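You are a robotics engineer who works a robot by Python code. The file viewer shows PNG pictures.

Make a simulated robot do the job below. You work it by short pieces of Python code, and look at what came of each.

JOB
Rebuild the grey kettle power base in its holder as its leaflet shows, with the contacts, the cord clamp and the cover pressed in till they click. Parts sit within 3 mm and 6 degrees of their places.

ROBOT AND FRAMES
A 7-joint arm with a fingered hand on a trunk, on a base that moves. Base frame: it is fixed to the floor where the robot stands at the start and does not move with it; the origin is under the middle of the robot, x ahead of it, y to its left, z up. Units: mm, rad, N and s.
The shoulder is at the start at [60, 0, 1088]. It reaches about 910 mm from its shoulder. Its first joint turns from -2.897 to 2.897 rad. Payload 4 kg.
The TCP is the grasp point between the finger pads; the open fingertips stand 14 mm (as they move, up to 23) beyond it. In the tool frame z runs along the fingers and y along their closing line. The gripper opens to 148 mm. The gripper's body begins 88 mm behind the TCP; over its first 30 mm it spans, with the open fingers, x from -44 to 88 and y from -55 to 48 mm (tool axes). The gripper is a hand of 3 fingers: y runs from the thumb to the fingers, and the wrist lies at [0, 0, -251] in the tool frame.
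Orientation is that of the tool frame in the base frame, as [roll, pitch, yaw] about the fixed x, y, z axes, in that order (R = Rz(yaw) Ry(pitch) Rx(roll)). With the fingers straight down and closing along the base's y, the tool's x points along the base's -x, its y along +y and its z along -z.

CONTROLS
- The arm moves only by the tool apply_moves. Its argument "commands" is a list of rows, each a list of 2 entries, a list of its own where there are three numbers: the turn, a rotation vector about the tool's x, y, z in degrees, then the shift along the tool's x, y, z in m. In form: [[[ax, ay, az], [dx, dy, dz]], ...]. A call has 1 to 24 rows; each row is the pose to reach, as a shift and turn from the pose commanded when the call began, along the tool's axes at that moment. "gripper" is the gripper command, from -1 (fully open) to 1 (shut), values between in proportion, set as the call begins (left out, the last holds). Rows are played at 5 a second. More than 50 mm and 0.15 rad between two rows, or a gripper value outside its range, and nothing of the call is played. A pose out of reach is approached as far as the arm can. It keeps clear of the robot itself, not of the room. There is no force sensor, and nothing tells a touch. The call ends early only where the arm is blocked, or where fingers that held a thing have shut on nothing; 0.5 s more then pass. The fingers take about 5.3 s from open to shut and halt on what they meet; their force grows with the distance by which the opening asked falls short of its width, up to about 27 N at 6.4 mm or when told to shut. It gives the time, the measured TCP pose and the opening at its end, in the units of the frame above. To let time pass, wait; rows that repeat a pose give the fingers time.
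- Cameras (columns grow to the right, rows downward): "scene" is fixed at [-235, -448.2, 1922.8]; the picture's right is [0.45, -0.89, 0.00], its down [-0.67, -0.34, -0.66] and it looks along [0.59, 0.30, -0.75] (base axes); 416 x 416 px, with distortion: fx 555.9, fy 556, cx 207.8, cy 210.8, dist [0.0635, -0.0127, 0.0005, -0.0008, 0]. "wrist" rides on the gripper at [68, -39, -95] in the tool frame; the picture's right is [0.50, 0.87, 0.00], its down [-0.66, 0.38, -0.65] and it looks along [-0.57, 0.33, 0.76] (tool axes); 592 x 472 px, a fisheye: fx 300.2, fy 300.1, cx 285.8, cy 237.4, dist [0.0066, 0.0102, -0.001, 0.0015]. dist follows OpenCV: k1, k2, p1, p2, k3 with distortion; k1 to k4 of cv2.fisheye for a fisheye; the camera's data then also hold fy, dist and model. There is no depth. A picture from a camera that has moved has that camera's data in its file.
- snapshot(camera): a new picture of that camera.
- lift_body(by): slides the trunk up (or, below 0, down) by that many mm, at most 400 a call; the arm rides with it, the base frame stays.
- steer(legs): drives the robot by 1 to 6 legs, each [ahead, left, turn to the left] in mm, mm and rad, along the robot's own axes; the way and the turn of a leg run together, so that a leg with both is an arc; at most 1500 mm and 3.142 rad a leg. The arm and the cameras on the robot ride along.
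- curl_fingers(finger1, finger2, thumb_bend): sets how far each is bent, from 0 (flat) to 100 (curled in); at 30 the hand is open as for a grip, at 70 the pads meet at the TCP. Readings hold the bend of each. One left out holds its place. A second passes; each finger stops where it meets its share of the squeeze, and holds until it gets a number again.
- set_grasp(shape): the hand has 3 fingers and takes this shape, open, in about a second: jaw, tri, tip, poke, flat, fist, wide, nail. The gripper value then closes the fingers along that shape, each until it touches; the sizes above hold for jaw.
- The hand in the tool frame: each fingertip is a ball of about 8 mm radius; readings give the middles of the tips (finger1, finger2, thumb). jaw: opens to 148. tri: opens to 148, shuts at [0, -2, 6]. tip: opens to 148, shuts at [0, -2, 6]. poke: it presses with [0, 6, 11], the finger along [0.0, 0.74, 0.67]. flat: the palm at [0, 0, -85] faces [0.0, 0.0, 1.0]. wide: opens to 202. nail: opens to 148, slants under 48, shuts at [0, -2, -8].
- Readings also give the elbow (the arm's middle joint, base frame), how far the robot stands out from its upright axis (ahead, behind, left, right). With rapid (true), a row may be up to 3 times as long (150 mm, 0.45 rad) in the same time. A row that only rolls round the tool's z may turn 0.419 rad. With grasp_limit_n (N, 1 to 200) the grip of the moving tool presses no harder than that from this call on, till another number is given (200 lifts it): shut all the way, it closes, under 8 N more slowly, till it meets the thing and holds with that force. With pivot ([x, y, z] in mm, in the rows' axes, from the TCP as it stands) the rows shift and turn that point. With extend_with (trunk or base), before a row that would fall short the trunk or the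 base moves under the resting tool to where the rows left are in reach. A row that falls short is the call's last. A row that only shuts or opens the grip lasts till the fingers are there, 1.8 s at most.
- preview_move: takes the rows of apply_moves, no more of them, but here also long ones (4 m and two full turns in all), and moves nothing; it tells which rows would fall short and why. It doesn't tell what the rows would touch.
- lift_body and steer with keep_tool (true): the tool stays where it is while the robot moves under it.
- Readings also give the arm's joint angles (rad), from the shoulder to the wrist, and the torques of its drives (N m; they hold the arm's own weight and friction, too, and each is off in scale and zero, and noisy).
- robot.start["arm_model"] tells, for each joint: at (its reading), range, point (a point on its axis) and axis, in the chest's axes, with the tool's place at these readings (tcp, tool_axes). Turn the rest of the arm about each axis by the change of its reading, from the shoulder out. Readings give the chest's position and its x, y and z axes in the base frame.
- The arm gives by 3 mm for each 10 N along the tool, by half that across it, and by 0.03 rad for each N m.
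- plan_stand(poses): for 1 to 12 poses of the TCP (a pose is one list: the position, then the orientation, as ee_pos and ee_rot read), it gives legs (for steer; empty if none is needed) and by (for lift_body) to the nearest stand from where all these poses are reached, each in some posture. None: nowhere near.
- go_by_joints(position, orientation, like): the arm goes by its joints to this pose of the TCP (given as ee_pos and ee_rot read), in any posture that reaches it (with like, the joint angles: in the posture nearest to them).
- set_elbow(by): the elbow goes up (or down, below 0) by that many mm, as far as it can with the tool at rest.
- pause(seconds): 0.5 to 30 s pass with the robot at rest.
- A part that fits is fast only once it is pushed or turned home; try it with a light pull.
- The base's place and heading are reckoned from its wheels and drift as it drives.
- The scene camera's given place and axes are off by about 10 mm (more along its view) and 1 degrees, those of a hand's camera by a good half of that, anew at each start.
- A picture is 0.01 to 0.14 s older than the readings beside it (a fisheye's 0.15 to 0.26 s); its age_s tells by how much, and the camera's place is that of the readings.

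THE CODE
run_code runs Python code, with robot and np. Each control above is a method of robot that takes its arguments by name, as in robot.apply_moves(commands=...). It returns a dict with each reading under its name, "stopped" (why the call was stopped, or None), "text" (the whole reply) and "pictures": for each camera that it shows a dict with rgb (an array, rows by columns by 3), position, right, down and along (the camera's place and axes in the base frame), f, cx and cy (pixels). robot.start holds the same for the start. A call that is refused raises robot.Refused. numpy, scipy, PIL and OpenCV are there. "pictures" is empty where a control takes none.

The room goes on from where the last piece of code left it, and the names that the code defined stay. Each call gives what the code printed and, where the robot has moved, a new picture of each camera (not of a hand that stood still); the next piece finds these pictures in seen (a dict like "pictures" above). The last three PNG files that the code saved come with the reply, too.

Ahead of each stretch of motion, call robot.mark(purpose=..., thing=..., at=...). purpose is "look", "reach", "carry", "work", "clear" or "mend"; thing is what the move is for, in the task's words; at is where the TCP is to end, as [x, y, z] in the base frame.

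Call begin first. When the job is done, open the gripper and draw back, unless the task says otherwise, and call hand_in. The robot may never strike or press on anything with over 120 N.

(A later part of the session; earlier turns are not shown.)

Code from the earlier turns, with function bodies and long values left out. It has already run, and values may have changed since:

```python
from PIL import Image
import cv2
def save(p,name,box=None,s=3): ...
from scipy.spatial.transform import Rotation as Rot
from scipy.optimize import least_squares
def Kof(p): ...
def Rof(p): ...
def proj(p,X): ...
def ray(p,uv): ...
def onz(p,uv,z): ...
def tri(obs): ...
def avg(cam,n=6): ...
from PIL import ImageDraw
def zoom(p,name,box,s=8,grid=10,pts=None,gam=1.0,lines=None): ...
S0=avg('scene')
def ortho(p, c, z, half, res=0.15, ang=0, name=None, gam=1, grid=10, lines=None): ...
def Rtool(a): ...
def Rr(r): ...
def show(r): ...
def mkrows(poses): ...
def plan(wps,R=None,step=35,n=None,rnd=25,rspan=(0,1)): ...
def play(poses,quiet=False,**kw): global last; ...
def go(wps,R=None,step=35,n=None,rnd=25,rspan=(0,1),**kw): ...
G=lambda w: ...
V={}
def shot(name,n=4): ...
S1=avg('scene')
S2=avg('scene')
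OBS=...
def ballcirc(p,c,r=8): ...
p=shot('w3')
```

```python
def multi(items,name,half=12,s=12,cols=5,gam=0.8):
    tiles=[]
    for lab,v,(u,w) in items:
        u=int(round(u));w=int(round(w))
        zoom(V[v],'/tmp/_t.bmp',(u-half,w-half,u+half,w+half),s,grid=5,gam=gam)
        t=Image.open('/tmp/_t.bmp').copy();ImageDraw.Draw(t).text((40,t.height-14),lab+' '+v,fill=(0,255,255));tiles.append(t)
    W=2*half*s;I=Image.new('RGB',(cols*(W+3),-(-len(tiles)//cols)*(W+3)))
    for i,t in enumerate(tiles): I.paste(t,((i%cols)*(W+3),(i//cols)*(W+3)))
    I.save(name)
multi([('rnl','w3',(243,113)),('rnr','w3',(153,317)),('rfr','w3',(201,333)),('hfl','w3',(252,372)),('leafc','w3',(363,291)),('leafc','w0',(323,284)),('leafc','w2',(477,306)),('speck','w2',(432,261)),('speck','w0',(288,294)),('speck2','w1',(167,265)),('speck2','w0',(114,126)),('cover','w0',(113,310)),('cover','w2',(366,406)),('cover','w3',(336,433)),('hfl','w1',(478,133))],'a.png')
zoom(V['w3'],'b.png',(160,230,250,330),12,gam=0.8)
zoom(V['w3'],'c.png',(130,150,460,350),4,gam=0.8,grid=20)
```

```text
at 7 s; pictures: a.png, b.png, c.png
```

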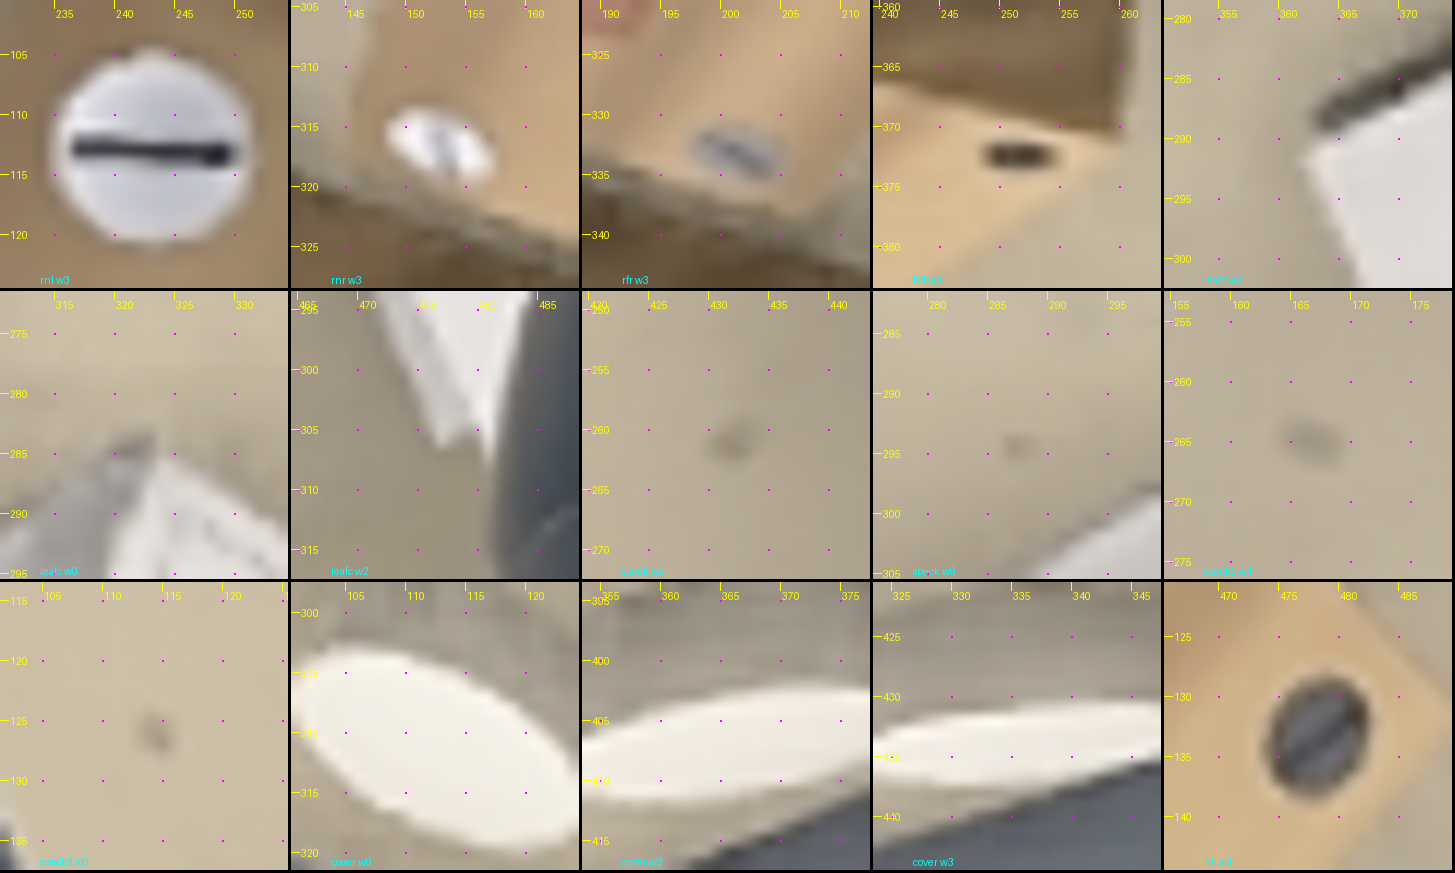

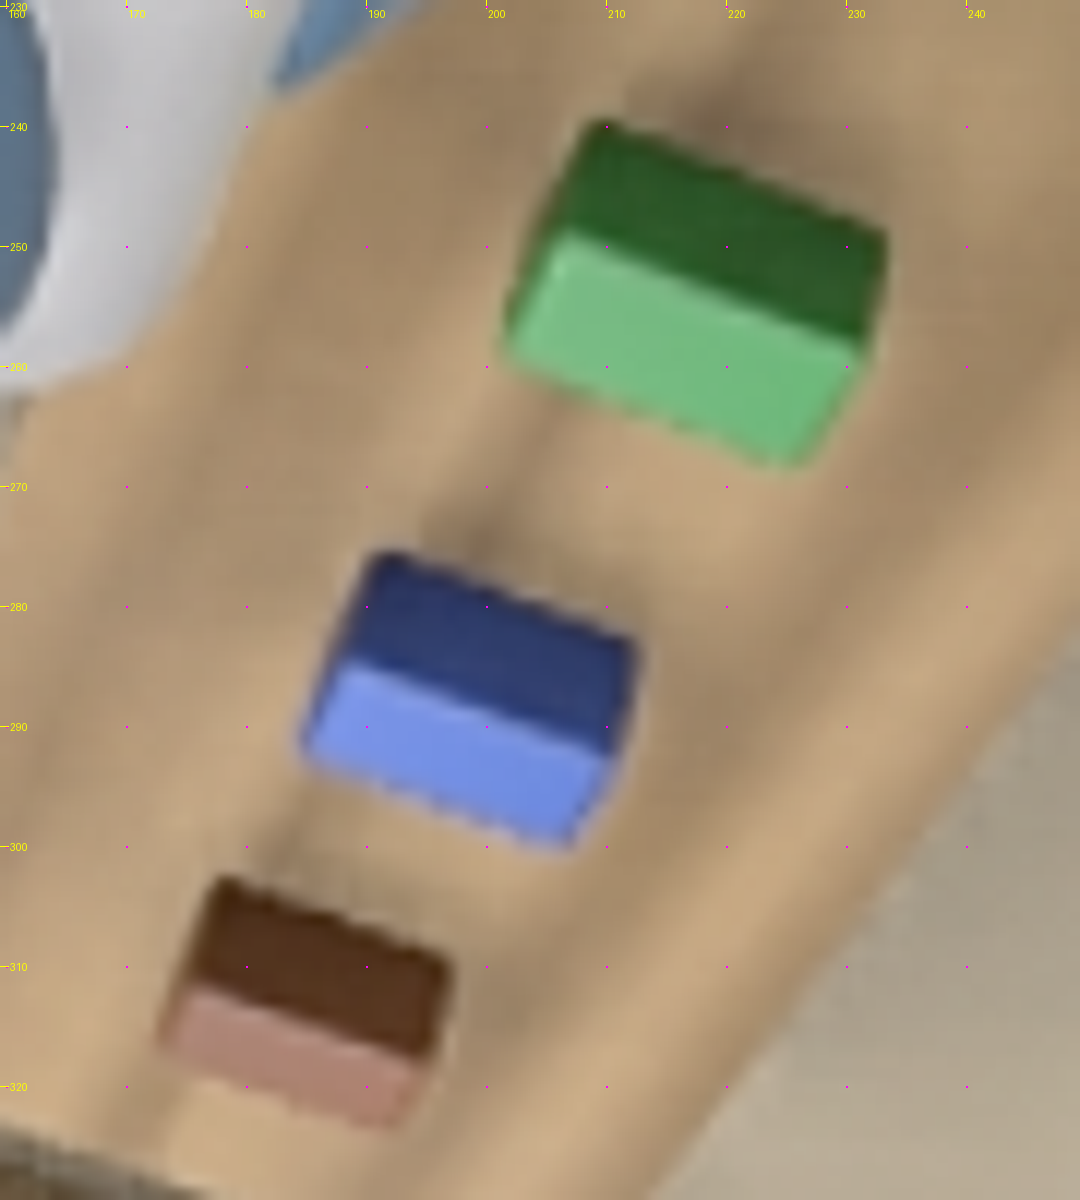

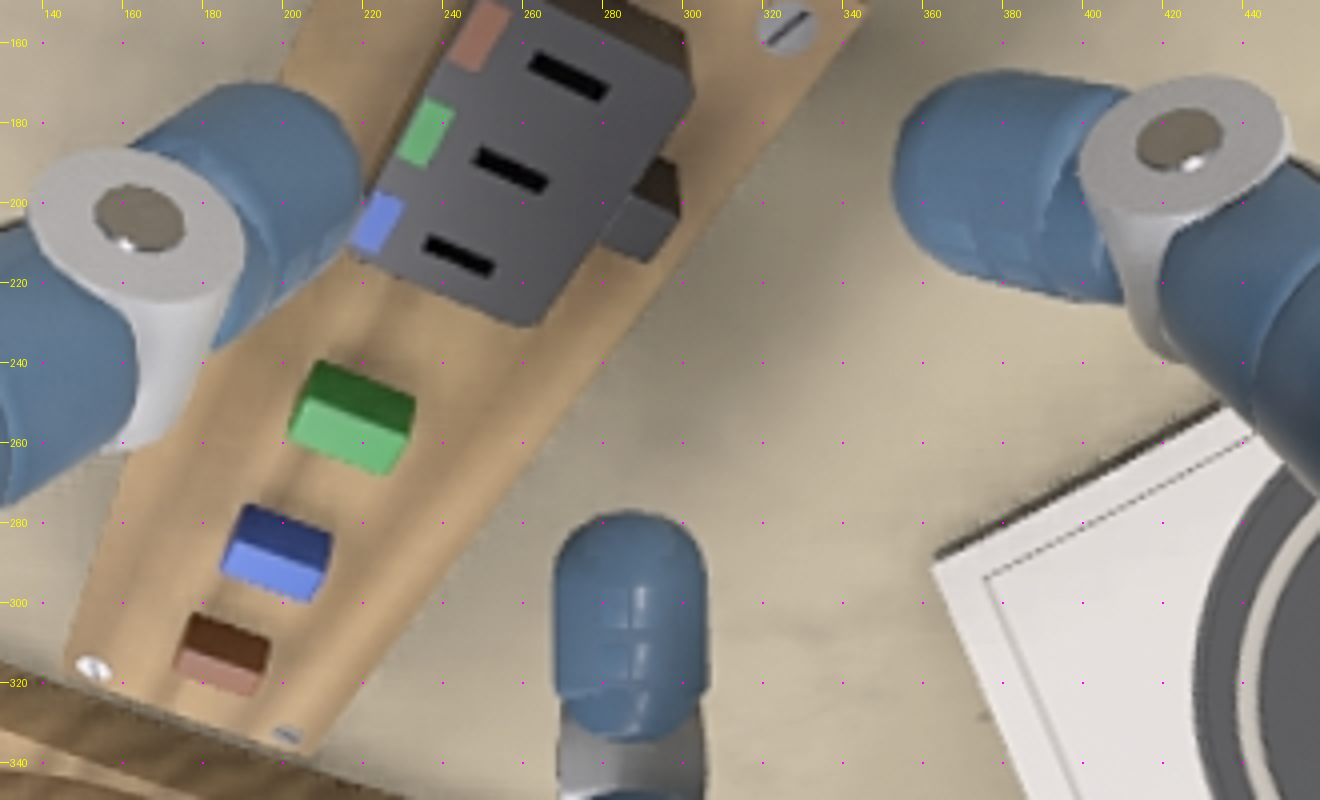

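```python
def add(v,**kw):
    for k,uv in kw.items(): OBS.setdefault(k,{})[v]=uv
add('w3',slotM=(257.1,192.1),slotR=(244.1,213.6),slotL=(271.6,168.6),mkB=(223.8,205.1),mkG=(235.7,182.6),mkN=(249.5,158.3),rfl=(326.4,156.6),rnl=(243.1,112.9),rnr=(152.9,316.5),rfr=(201.3,333.1),hfl=(251.6,372.4),green=(216.6,259.0),blue=(197.4,292.4),brown=(183.7,317.6),leafc=(362.0,291.2),nubA=(299.6,204.0),nubB=(291.0,215.7))
add('w2',mkG=(353.5,48.2),mkN=(369.1,26.2),speck=(431.8,261.2),nubA=(405.6,76.9),nubB=(396.8,88.5))
add('w0',leafc=(323.6,285.3),speck=(287.5,294.4),speck2=(114.4,126.1),hnl=(289.2,164.4),mkG=(397.0,258.5))
add('w1',speck2=(167.0,265.1),hfl=(478.2,133.4),hfr=(329.6,291.0));add('w0',hnr=(156.5,117.5))
GRP={'rack':['rnl','rnr','rfl','rfr'],'hold':['hnr','hnl','hfr','hfl'],'conn':['slotM','slotR','slotL','mkB','mkG','mkN'],'cont':['green','blue','brown'],'tab':['speck','speck2'],'boss':['bossL','bossR'],'nub':['nubA','nubB']}
CT0=np.array([68.0,-39.26,-94.5]);_al=np.array([-.5667,.3272,.7562]);_al/=np.linalg.norm(_al);_ri=np.array([.5,.8660254,0]);CR0=np.c_[_ri,np.cross(_al,_ri),_al]
def toolpose(p):
    # mean of the pose read and the one implied by the camera data
    R2=Rof(p)@CR0.T;R=p['tR']@Rot.from_rotvec(0.5*Rot.from_matrix(p['tR'].T@R2).as_rotvec()).as_matrix()
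    return 0.5*(p['tp']+p['position']-R2@CT0),R
def mkcam(p,he,dv=np.zeros(6)):
    t,R=toolpose(p);t=t+dv[:3];R=Rot.from_rotvec(dv[3:]).as_matrix()@R
    C=R@CR0@Rot.from_rotvec(he[3:]).as_matrix()
    q=dict(p);q.update(position=t+R@(CT0+CR0@he[:3]),right=C[:,0],down=C[:,1],along=C[:,2],T=t,R=R);return q
def toolcam(p,he):
    C=CR0@Rot.from_rotvec(he[3:]).as_matrix();q=dict(p);q.update(position=CT0+CR0@he[:3],right=C[:,0],down=C[:,1],along=C[:,2]);return q
def BA(extra=None,nx=0,x0e=None,verbose=True):
    vs=sorted({v for o in OBS.values() for v in o});gk={k:g for g,l in GRP.items() for k in l}
    ks=[k for k in OBS if len(OBS[k])>1 or k in gk]
    X0=[tri([(V[v],uv) for v,uv in OBS[k].items()])[0] if len(OBS[k])>1 else onz(V[list(OBS[k])[0]],list(OBS[k].values())[0],835) for k in ks]
    def un(x): return x[:6],x[6:6+6*len(vs)].reshape(-1,6),x[6+6*len(vs):len(x)-nx].reshape(-1,3),x[len(x)-nx:]
    idx={v:[i for i,k in enumerate(ks) if v in OBS[k]] for v in vs};uvs={v:np.array([OBS[ks[i]][v] for i in idx[v]]) for v in vs}
    def f(x):
        he,dv,X,e=un(x);r=[he/np.array([5,5,8,.01,.01,.01]),(dv/np.array([.5,.5,.5,.0015,.0015,.0015])).ravel()]
        for j,v in enumerate(vs): r.append((proj(mkcam(V[v],he,dv[j]),X[idx[v]])-uvs[v]).ravel()/0.3)
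        for g,l in GRP.items():
            z=np.array([X[ks.index(k),2] for k in l if k in ks]);r.append((z-z.mean())/0.1)
        if extra: r.append(extra(he,e))
        return np.concatenate(r)
    s=least_squares(f,np.r_[np.zeros(6+6*len(vs)),np.ravel(X0),x0e if nx else []],loss='soft_l1',f_scale=2,x_scale='jac')
    he,dv,X,e=un(s.x);sd=np.sqrt(np.diag(np.linalg.inv(s.jac.T@s.jac)))
    C={v:mkcam(V[v],he,dv[j]) for j,v in enumerate(vs)};PT=dict(zip(ks,X))
    print('cost',s.cost,'he',he[:3],he[3:]*1000,'sd',sd[:3],sd[3:6]*1000,'tool off',CR0@he[:3],'e',e)
    if verbose:
        for j,v in enumerate(vs): print(v,dv[j,:3],dv[j,3:]*1000,'T-cmd',C[v]['T']-V[v]['cp'])
        for k in ks: print(k,PT[k],{v:np.round(proj(C[v],PT[k])[0]-uv,1).tolist() for v,uv in OBS[k].items()})
    return he,C,PT,e
HE,C,PT,_=BA()
for v,p in V.items(): print(v,p['tp']-p['cp'],p['position']-Rof(p)@CR0.T@CT0-p['cp'])
```

```text
cost 21.61670160760657 he [-1.26  2.19  5.9 ] [1.79 4.88 9.08] sd [0.88 4.3  5.03] [1.91 2.22 2.15] tool off [-5.41  1.66  3.03] e []
w0 [ 0.01  0.02 -0.09] [ 0.21  0.27 -0.61] T-cmd [ 0.    0.55 -0.34]
w1 [-0.09  0.2   0.39] [-0.06 -0.12  0.13] T-cmd [ 0.85  1.16 -1.02]
w2 [ 0.24 -2.44  0.23] [-0.37  0.34 -0.09] T-cmd [ 0.02 -0.99  0.06]
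w3 [-0.16  1.01 -0.58] [ 0.32 -0.18  0.5 ] T-cmd [ 0.2   1.89 -0.91]
slotM [385.31  68.72 847.13] {'w0': [-0.1, -0.0], 'w2': [0.0, -0.1], 'w3': [-0.0, 0.1]}
slotR [386.62  55.21 847.14] {'w0': [0.1, 0.0], 'w2': [-0.1, 0.0], 'w3': [0.1, -0.0]}
slotL [384.01  82.19 847.13] {'w0': [-0.3, 0.0], 'w2': [0.1, -0.2], 'w3': [-0.1, 0.1]}
mkB [376.21  54.08 847.16] {'w0': [-0.1, -0.1], 'w2': [0.0, 0.1], 'w3': [0.0, -0.1]}
rnr [378.92 -83.23 835.11] {'w0': [-0.0, -0.1], 'w2': [-0.0, -0.1], 'w3': [0.1, 0.1]}
rfr [420.88 -79.05 835.11] {'w0': [0.2, -0.2], 'w2': [0.0, 0.1], 'w3': [0.1, 0.0]}
rfl [404.05  96.74 835.12] {'w2': [0.0, 0.2], 'w3': [-0.0, -0.2]}
rnl [361.77  92.58 835.1 ] {'w0': [-0.0, 0.2], 'w3': [-0.0, -0.0]}
green [390.37  16.89 843.63] {'w0': [-0.2, 0.1], 'w2': [0.3, 0.2], 'w3': [-0.3, -0.3]}
blue [393.75 -17.99 843.64] {'w0': [-0.1, -0.1], 'w2': [-0.1, 0.1], 'w3': [0.2, -0.2]}
brown [397.11 -53.02 843.58] {'w0': [0.2, 0.2], 'w2': [-0.1, 0.1], 'w3': [-0.0, 0.1]}
bossL [ 379.48 -221.22  840.98] {'w0': [-0.1, 0.2], 'w1': [-0.1, -0.0]}
bossR [ 381.18 -240.11  841.  ] {'w0': [0.0, -0.2], 'w1': [-0.1, -0.1], 'w2': [0.6, 0.2]}
pkFR [ 439.57 -245.38  836.03] {'w1': [0.2, 0.1], 'w2': [-0.4, -0.2], 'w0': [-0.0, -0.1]}
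hnr [ 348.22 -319.31  829.19] {'w0': [-0.0, 0.1], 'w2': [-0.1, -0.0]}
hfr [ 517.2  -302.92  829.19] {'w0': [-0.0, 0.1], 'w1': [-0.0, -0.0]}
hfl [ 500.6 -133.5  829.2] {'w0': [-0.0, -0.0], 'w1': [0.0, 0.0], 'w3': [-0.0, -0.1]}
mkG [374.92  67.61 847.13] {'w3': [0.1, 0.1], 'w2': [-0.1, -0.0], 'w0': [0.3, 0.0]}
mkN [373.69  81.08 847.13] {'w3': [0.0, 0.0], 'w2': [-0.0, -0.0]}
leafc [506.91  22.71 817.4 ] {'w3': [0.1, 0.1], 'w0': [0.1, -0.4]}
nubA [404.73  74.42 847.  ] {'w3': [0.0, -0.0], 'w2': [-0.0, 0.0]}
nubB [405.46  66.71 847.  ] {'w3': [0.0, 0.0], 'w2': [0.0, -0.0]}
speck [568.01 -15.85 811.15] {'w2': [-0.1, -0.1], 'w0': [-0.1, 0.2]}
speck2 [ 391.36 -376.66  811.15] {'w0': [0.1, -0.0], 'w1': [0.0, 0.1]}
hnl [ 331.26 -149.91  829.19] {'w0': [-0.0, 0.0]}
w0 [0. 0. 0.] [-0.02  1.06 -0.5 ]
w1 [ 1.2  1.2 -1.2] [ 0.67  0.73 -1.61]
w2 [ 0.2  1.4 -0.3] [-0.63  1.5  -0.04]
w3 [ 1.   0.4 -1.2] [-0.27  1.36  0.56]
at 7 s; pictures: none, as the robot has not moved
```

```python
r=robot.snapshot(camera='wrist');print(r['text']);q=r['pictures']['wrist'];print(q['age_s'],q['position'],V['w3']['position'])
def shift(a,b,box):
    f=lambda x:cv2.cvtColor(x[box[1]:box[3],box[0]:box[2]],cv2.COLOR_RGB2GRAY).astype(np.float32)
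    M=np.eye(2,3,dtype=np.float32);cc,M=cv2.findTransformECC(f(a),f(b),M,cv2.MOTION_TRANSLATION);return M[:,2],cc
print(shift(V['w3']['rgb'],q['rgb'],(222,90,345,235)),shift(V['w3']['rgb'],seen['wrist']['rgb'],(222,90,345,235)))
for v in V: print(v,V[v]['age_s'])
```

```text
taken
0.188 [351.1 138.2 965.1] [351.1 138.2 965.1]
(array([-0.01, -0.  ], dtype=float32), 0.999922515101455) (array([-0., -0.], dtype=float32), 0.999925888901735)
w0 0.188
w1 0.183
w2 0.197
w3 0.188
at 7 s; pictures: none, as the robot has not moved
```

```python
r=robot.pause(seconds=0.5);last=r;show(r)
q=shot('w3b');print(q['age_s'],q['position'])
print(shift(V['w3']['rgb'],q['rgb'],(222,90,345,235)),shift(V['w3']['rgb'],q['rgb'],(345,160,460,240)))
```

```text
t 7.7 stopped None pos [398.1, 73.4, 868.8] cmd [397.  73. 870.] yaw 5.68 z [   -1.     1. -1000.] grip 56.3 bend [55.0, 55.0, 55.0] 
 tips [[30.9, 18.5, 5.3], [-31.0, 18.1, 5.9], [0.1, -35.6, 5.8]] tq [-0.23, -11.38, -1.8, -3.84, -0.03, -0.02, 0.03] q [-0.73, 0.447, -0.585, 2.264, 0.475, 0.55, -0.323]
0.197 [351.1 138.1 965.1]
(array([ 0.67, -0.19], dtype=float32), 0.9969218369233578) (array([ 0.38, -0.16], dtype=float32), 0.9889159636664029)
at 8 s; pictures: scene, wrist
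```

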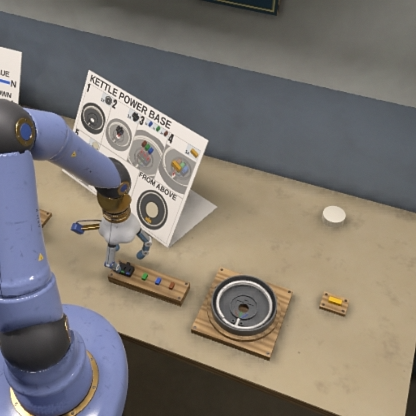

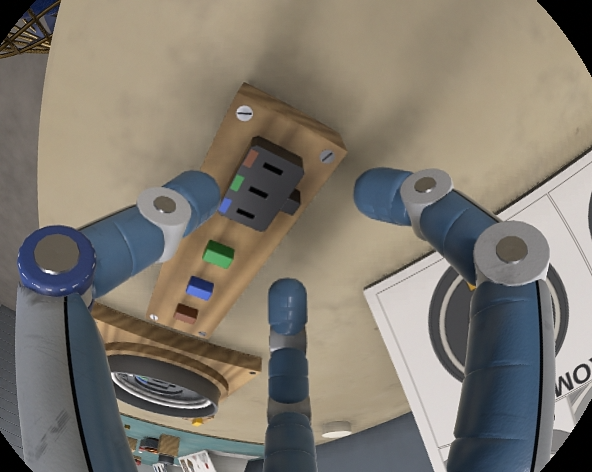

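```python
from scipy.ndimage import map_coordinates,gaussian_filter1d
def samp(img,uv): return np.stack([map_coordinates(img[...,c].astype(float),[uv[:,1],uv[:,0]],order=1) for c in range(3)],1)
def tipedge(p,c,a0,a1,r0,r1,n=25):
    out=[]
    for a in np.radians(np.linspace(a0,a1,n)):
        rr=np.arange(r0,r1,.1);uv=np.array(c)+rr[:,None]*[np.cos(a),np.sin(a)];s=samp(p['rgb'],uv)
        g=np.gradient(gaussian_filter1d(s[:,0],5));out.append(uv[np.argmax(g)])
    return np.array(out)
TE={('w0',0):tipedge(V['w0'],(490,142),160,310,15,32),('w0',2):tipedge(V['w0'],(82,146),-130,20,15,32),('w0',1):tipedge(V['w0'],(287.5,345),180,360,10,20),
('w2',0):tipedge(V['w2'],(396,184),115,280,16,32),('w2',2):tipedge(V['w2'],(178,187),-120,45,16,32),('w2',1):tipedge(V['w2'],(287.5,306),205,335,12,24),
('w3b',0):tipedge(V['w3b'],(377,193),110,275,16,32),('w3b',2):tipedge(V['w3b'],(195,195),-120,-5,16,29),('w3b',1):tipedge(V['w3b'],(287,296),180,360,12,25)}
for v,n in (('w0','a.png'),('w2','b.png'),('w3b','c.png')):
    zoom(V[v],n,(40,110,540,370) if v=='w0' else (140,145,440,345),3 if v=='w0' else 5,grid=20,pts=np.vstack([TE[v,i] for i in range(3)]),gam=.7)
tc=toolcam(V['w0'],HE)
DIRS=np.array([[.8660,.5,0],[-.8660,.5,0],[0,-1,0]])
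for (v,i),E in TE.items():
    D=np.array([ray(tc,e) for e in E])
    a=np.linalg.lstsq(D,np.ones(len(D)),rcond=None)[0];c=1/np.linalg.norm(a);a*=c;ang=np.arccos(c)
    res=(np.arccos(D@a)-ang)*300
    nrm=np.cross(DIRS[i],[0,0,1]);L=-(tc['position']@nrm)/(a@nrm) if i!=1 else 9.2/np.sin(ang)
    X=tc['position']+a*L
    print(v,i,'r,z',round(X@DIRS[i],1),round(X[2],1),'lat',round(X@nrm,1),'rad',round(L*np.sin(ang),2),'res',res.std().round(2),'read',V[v]['tips'][i]@DIRS[i],V[v]['tips'][i][2])
```

```text
w0 0 r,z 82.7 -5.8 lat -0.0 rad 9.31 res 0.29 read 82.77879999999999 6.0
w0 2 r,z 82.6 -6.8 lat 0.0 rad 9.13 res 0.26 read 82.1 6.1
w0 1 r,z 82.9 -6.2 lat 0.1 rad 9.2 res 0.37 read 81.74940000000001 6.1
w2 0 r,z 44.0 -4.9 lat 0.0 rad 9.14 res 0.28 read 42.718799999999995 6.2
w2 2 r,z 44.2 -6.6 lat 0.0 rad 9.2 res 0.26 read 42.0 5.1
w2 1 r,z 38.1 -10.9 lat -0.2 rad 9.2 res 0.31 read 42.392 6.2
w3b 0 r,z 36.9 -4.9 lat -0.0 rad 9.2 res 0.26 read 36.0094 5.3
w3b 2 r,z 37.5 -7.2 lat 0.0 rad 9.53 res 0.29 read 35.6 5.8
w3b 1 r,z 38.0 -5.0 lat -0.3 rad 9.2 res 0.3 read 35.896 5.9
at 8 s; pictures: a.png, b.png, c.png
```

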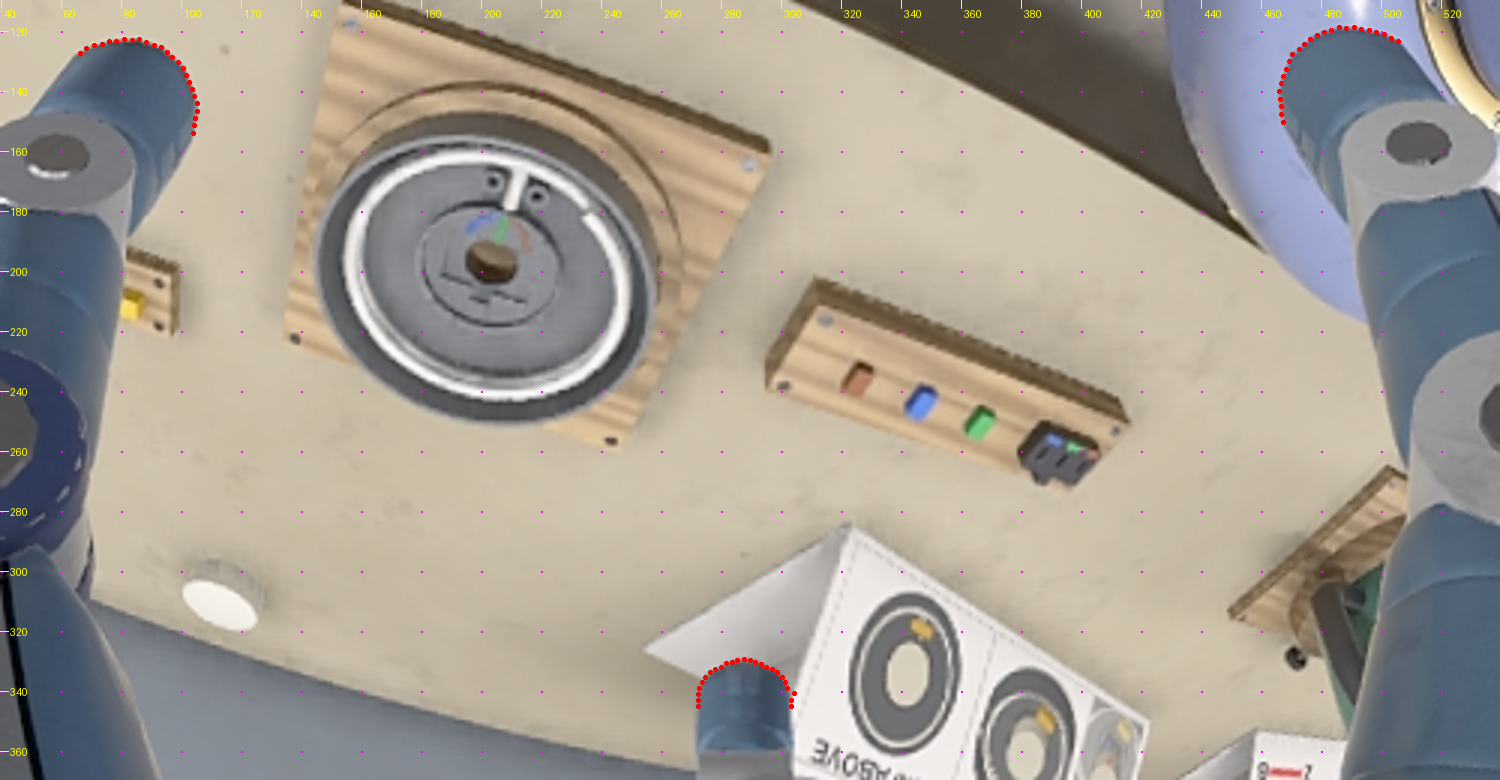

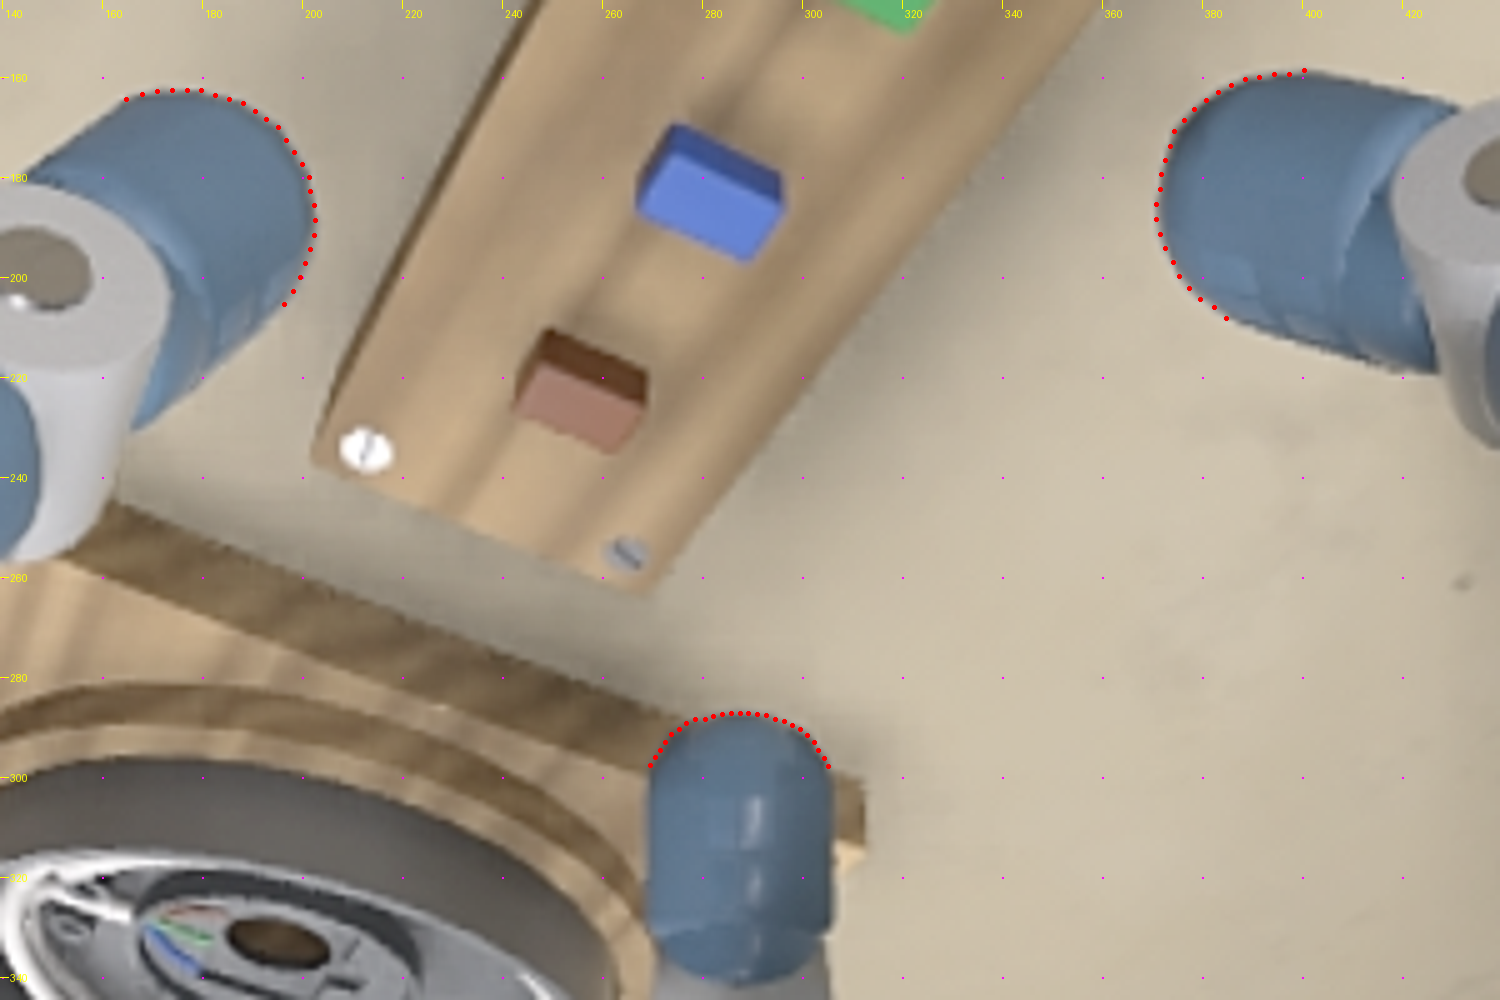

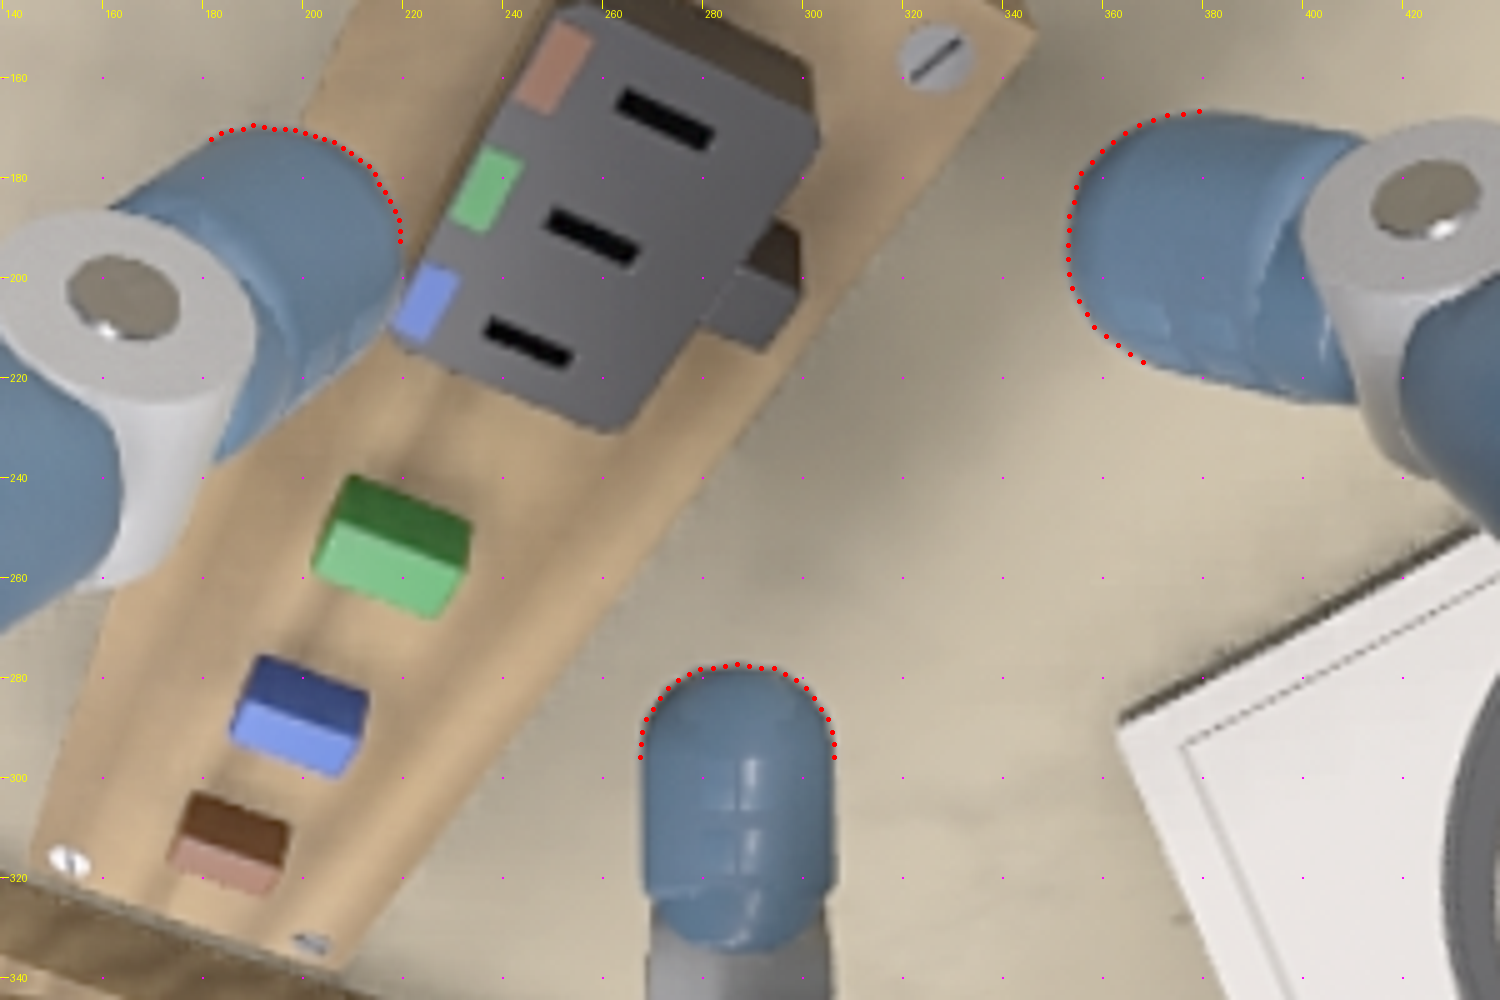

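```python
S3=avg('scene')
RR={'w0':82.1,'w2':42.4,'w3b':35.8}
def fing(he,e):
    tc=toolcam(V['w0'],he);r=[]
    for (v,i),E in TE.items():
        D=TD[v,i]@Rof(tc).T
        X=DIRS[i]*(RR[v]+(e[1] if v=='w0' else e[2]))+[0,0,14-e[0]]-tc['position'];L=np.linalg.norm(X)
        r.append((np.arccos(D@X/L)-np.arcsin(e[0]/L))*300/1.2)
    return np.concatenate(r)
TD={k:np.array([ray(tc,e) for e in E])@Rof(tc) for k,E in TE.items()}
HE,C,PT,e=BA(fing,3,[9.2,0,1])
V['s0'],V['s1'],V['s2'],V['s3']=S0,S1,S2,S3
zoom(S3,'a.png',(60,130,300,370),6)
zoom(S1,'b.png',(100,180,360,370),6)
```

```text
cost 43.165525138180215 he [-0.67 -4.78 15.72] [ 2.64  2.25 12.14] sd [0.18 0.17 1.14] [1.34 1.39 0.88] tool off [-6.11  2.76 15.01] e [ 8.96 -0.44  0.86]
w0 [-0.06 -0.17 -0.12] [-0.06  0.44 -0.63] T-cmd [-0.07  0.35 -0.37]
w1 [-0.6   0.47  0.26] [-0.17  0.15  0.21] T-cmd [ 0.33  1.43 -1.15]
w2 [ 0.4  -2.38  0.26] [-0.65  0.29  0.41] T-cmd [ 0.18 -0.93  0.09]
w3 [ 0.21  0.91 -0.42] [ 0.17 -0.3   0.92] T-cmd [ 0.57  1.79 -0.74]
slotM [386.49  68.03 835.38] {'w0': [-0.1, -0.0], 'w2': [0.0, -0.1], 'w3': [-0.0, 0.1]}
slotR [387.75  54.54 835.39] {'w0': [0.1, 0.0], 'w2': [-0.1, 0.0], 'w3': [0.1, -0.0]}
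slotL [385.23  81.49 835.37] {'w0': [-0.2, 0.0], 'w2': [0.1, -0.1], 'w3': [-0.1, 0.1]}
mkB [377.34  53.44 835.4 ] {'w0': [-0.1, -0.1], 'w2': [-0.0, 0.1], 'w3': [0.0, -0.1]}
rnr [379.55 -83.59 823.37] {'w0': [-0.0, -0.1], 'w2': [-0.0, -0.1], 'w3': [0.1, 0.1]}
rfr [421.43 -79.57 823.36] {'w0': [0.2, -0.2], 'w2': [0.0, 0.1], 'w3': [0.1, 0.1]}
rfl [405.3   95.95 823.38] {'w2': [0.0, 0.2], 'w3': [-0.0, -0.2]}
rnl [363.06  91.94 823.35] {'w0': [0.0, 0.2], 'w3': [-0.0, -0.0]}
green [391.35  16.28 831.89] {'w0': [-0.2, 0.1], 'w2': [0.3, 0.2], 'w3': [-0.3, -0.3]}
blue [394.58 -18.55 831.9 ] {'w0': [-0.0, -0.1], 'w2': [-0.1, 0.0], 'w3': [0.2, -0.2]}
brown [397.81 -53.5  831.84] {'w0': [0.2, 0.2], 'w2': [-0.1, 0.1], 'w3': [-0.0, 0.1]}
bossL [ 379.76 -221.38  829.13] {'w0': [-0.2, 0.2], 'w1': [-0.1, -0.1]}
bossR [ 381.37 -240.24  829.15] {'w0': [-0.0, -0.2], 'w1': [-0.1, -0.1], 'w2': [0.6, 0.2]}
pkFR [ 439.59 -245.71  824.18] {'w1': [0.2, 0.1], 'w2': [-0.3, -0.1], 'w0': [-0.0, -0.1]}
hnr [ 348.09 -319.2   817.34] {'w0': [-0.0, 0.1], 'w2': [-0.1, -0.0]}
hfr [ 516.79 -303.41  817.34] {'w0': [0.0, 0.0], 'w1': [-0.0, 0.0]}
hfl [ 500.94 -134.33  817.35] {'w0': [-0.1, -0.0], 'w1': [0.0, -0.0], 'w3': [0.0, -0.1]}
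mkG [376.11  66.96 835.38] {'w3': [0.1, 0.1], 'w2': [-0.1, -0.0], 'w0': [0.3, 0.0]}
mkN [374.92  80.42 835.38] {'w3': [0.0, 0.0], 'w2': [-0.0, -0.0]}
leafc [507.76  21.64 805.61] {'w3': [0.1, 0.1], 'w0': [0.1, -0.4]}
nubA [405.89  73.65 835.25] {'w3': [0.0, -0.0], 'w2': [-0.0, 0.0]}
nubB [406.6   65.95 835.24] {'w3': [-0.0, 0.0], 'w2': [0.0, -0.0]}
speck [568.72 -17.07 799.19] {'w2': [-0.1, -0.1], 'w0': [-0.1, 0.2]}
speck2 [ 391.01 -376.69  799.18] {'w0': [0.1, -0.0], 'w1': [-0.0, 0.1]}
hnl [ 331.8  -149.89  817.34] {'w0': [0.0, -0.0]}
at 8 s; pictures: a.png, b.png
```

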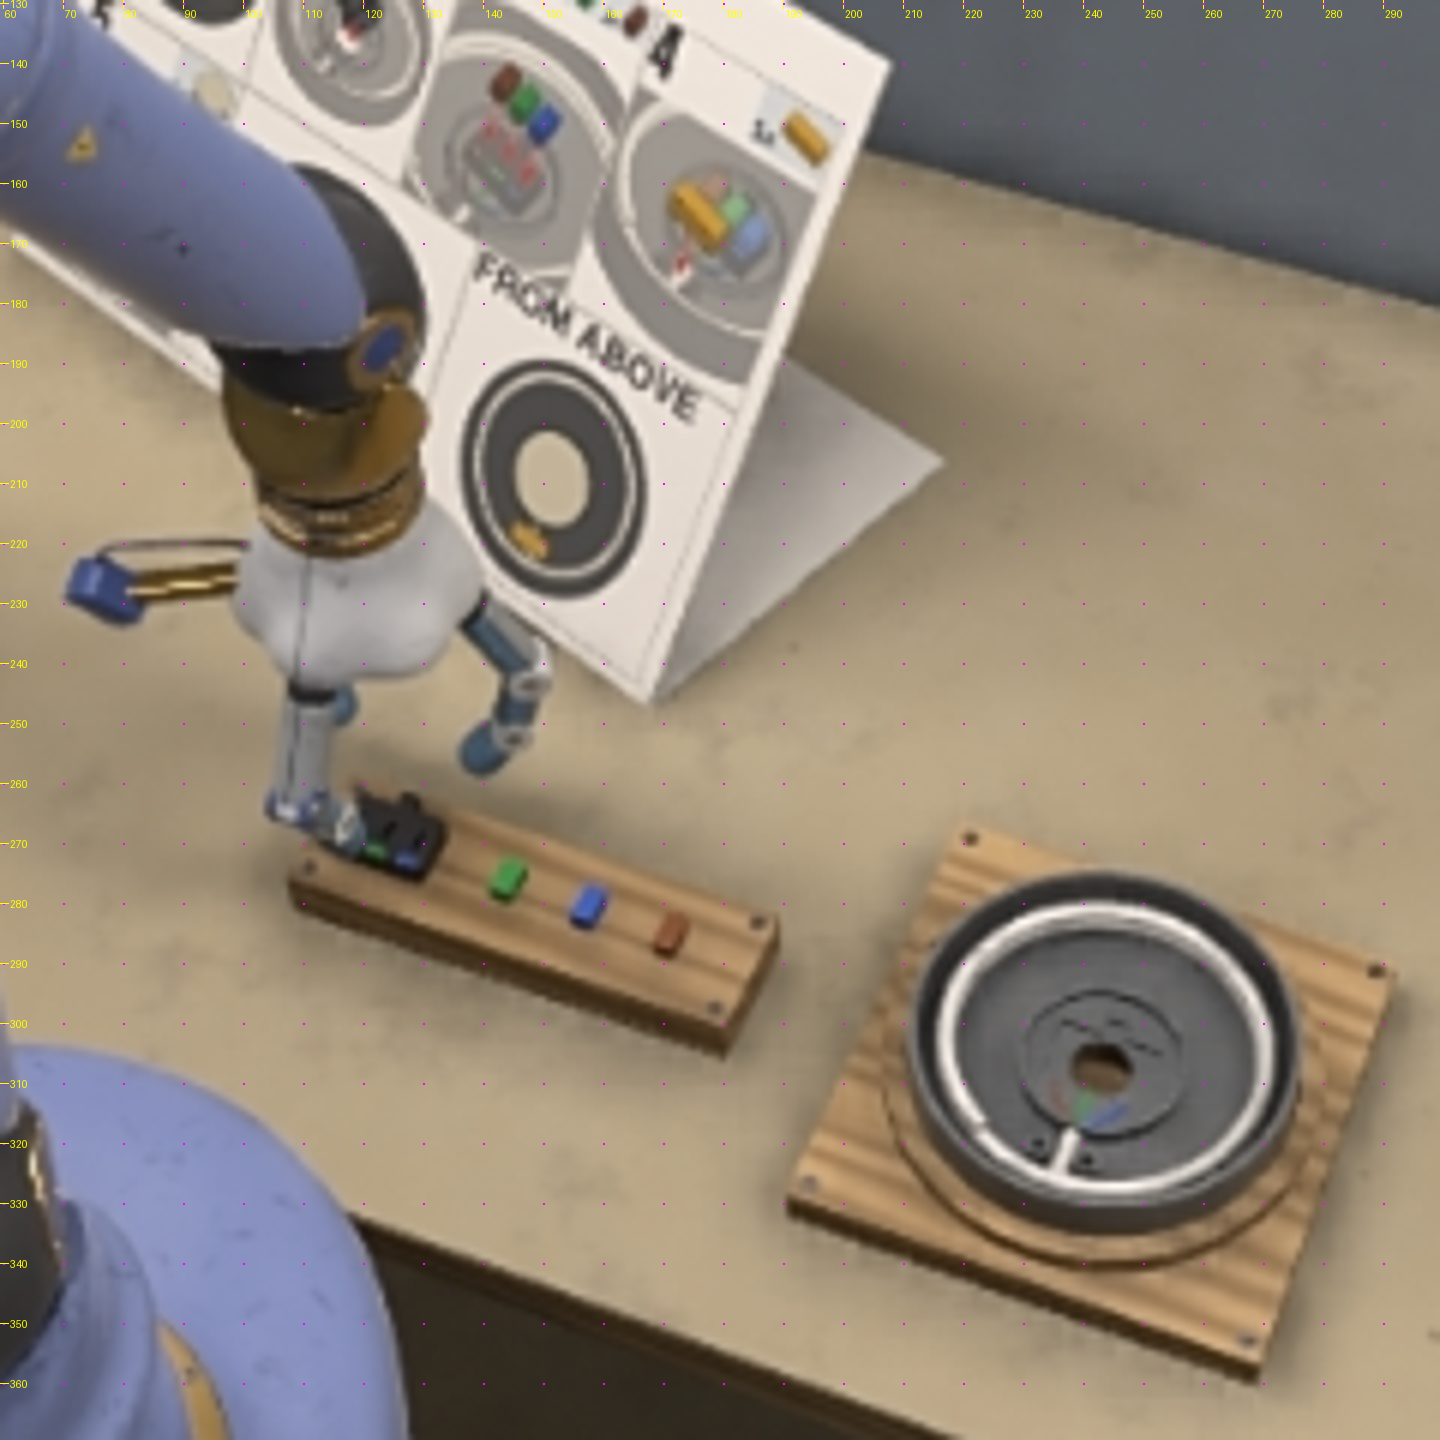

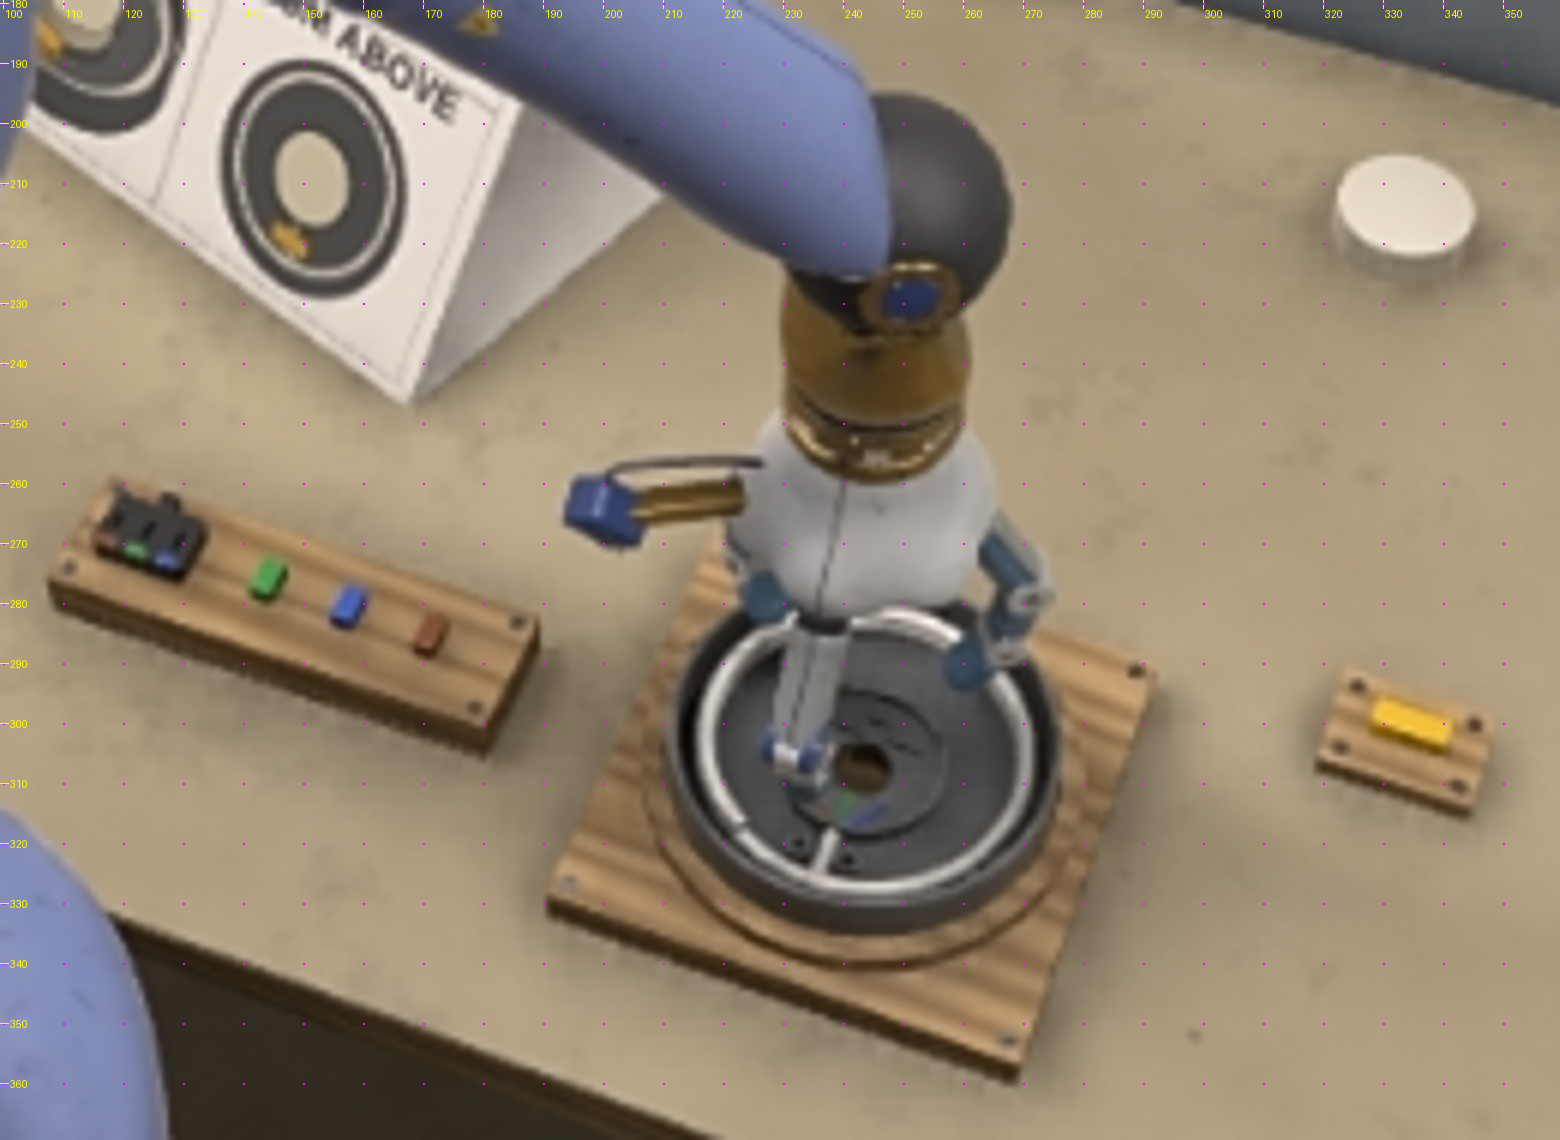

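```python
SO=dict(rnl=(110.9,274.0),rnr=(178.5,297.4),rfr=(185.8,283.1),hfl=(221.1,269.1),hfr=(288.8,291.3),hnr=(267.4,352.8),hnl=(194.3,326.8),bossL=(232.5,319.9),bossR=(240.7,322.7),speck=(191.6,237.3),speck2=(298.4,351.8),leafc=(167.4,247.2),slotM=(124.3,267.8))
def camd(p,x):
    R=Rof(p)@Rot.from_rotvec(x[3:]).as_matrix();q=dict(p);q.update(position=p['position']+x[:3],right=R[:,0],down=R[:,1],along=R[:,2]);return q
s=least_squares(lambda x:np.r_[(proj(camd(S0,x),[PT[k] for k in SO])-np.array(list(SO.values()))).ravel()/.3,x[:3]/15,x[3:]/.02],np.zeros(6),x_scale='jac')
print(s.x,np.round(s.fun[:-6]*.3,1));SX=s.x;SC=camd(S0,SX)
def sc(p): return camd(p,SX)
for v,S,n,box in (('w1',S1,'a.png',(190,185,290,320)),):
    c=C[v];L=[ballcirc(SC,c['T']+c['R']@[0,0,-251],37)]+[ballcirc(SC,c['T']+c['R']@(t-[0,0,1]),9) for t in c['tips']]
    zoom(S,n,box,9,lines=L)
ortho(C['w2'],PT['slotM'],PT['slotM'][2],30,0.05,np.radians(5.4),'b.png',.8,5)
cen=(PT['hnr']+PT['hfr']+PT['hfl']+PT['hnl'])/4;print(cen)
ortho(C['w1'],cen,824.2,(55,40),0.08,np.radians(5.4),'c.png',.8,5)
```

```text
[ 4.74 -8.13 -5.61  0.01  0.01 -0.01] [-0.   0.1  0.2  0.  -0.   0.2  0.2  0.   0.  -0.  -0.2 -0.1  0.1 -0.2  0.2  0.1 -0.   0.1  0.2  0.1 -0.1  0.  -0.4 -0.3 -0.1 -0. ]
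[ 424.41 -226.71  817.34]
at 8 s; pictures: a.png, b.png, c.png
```

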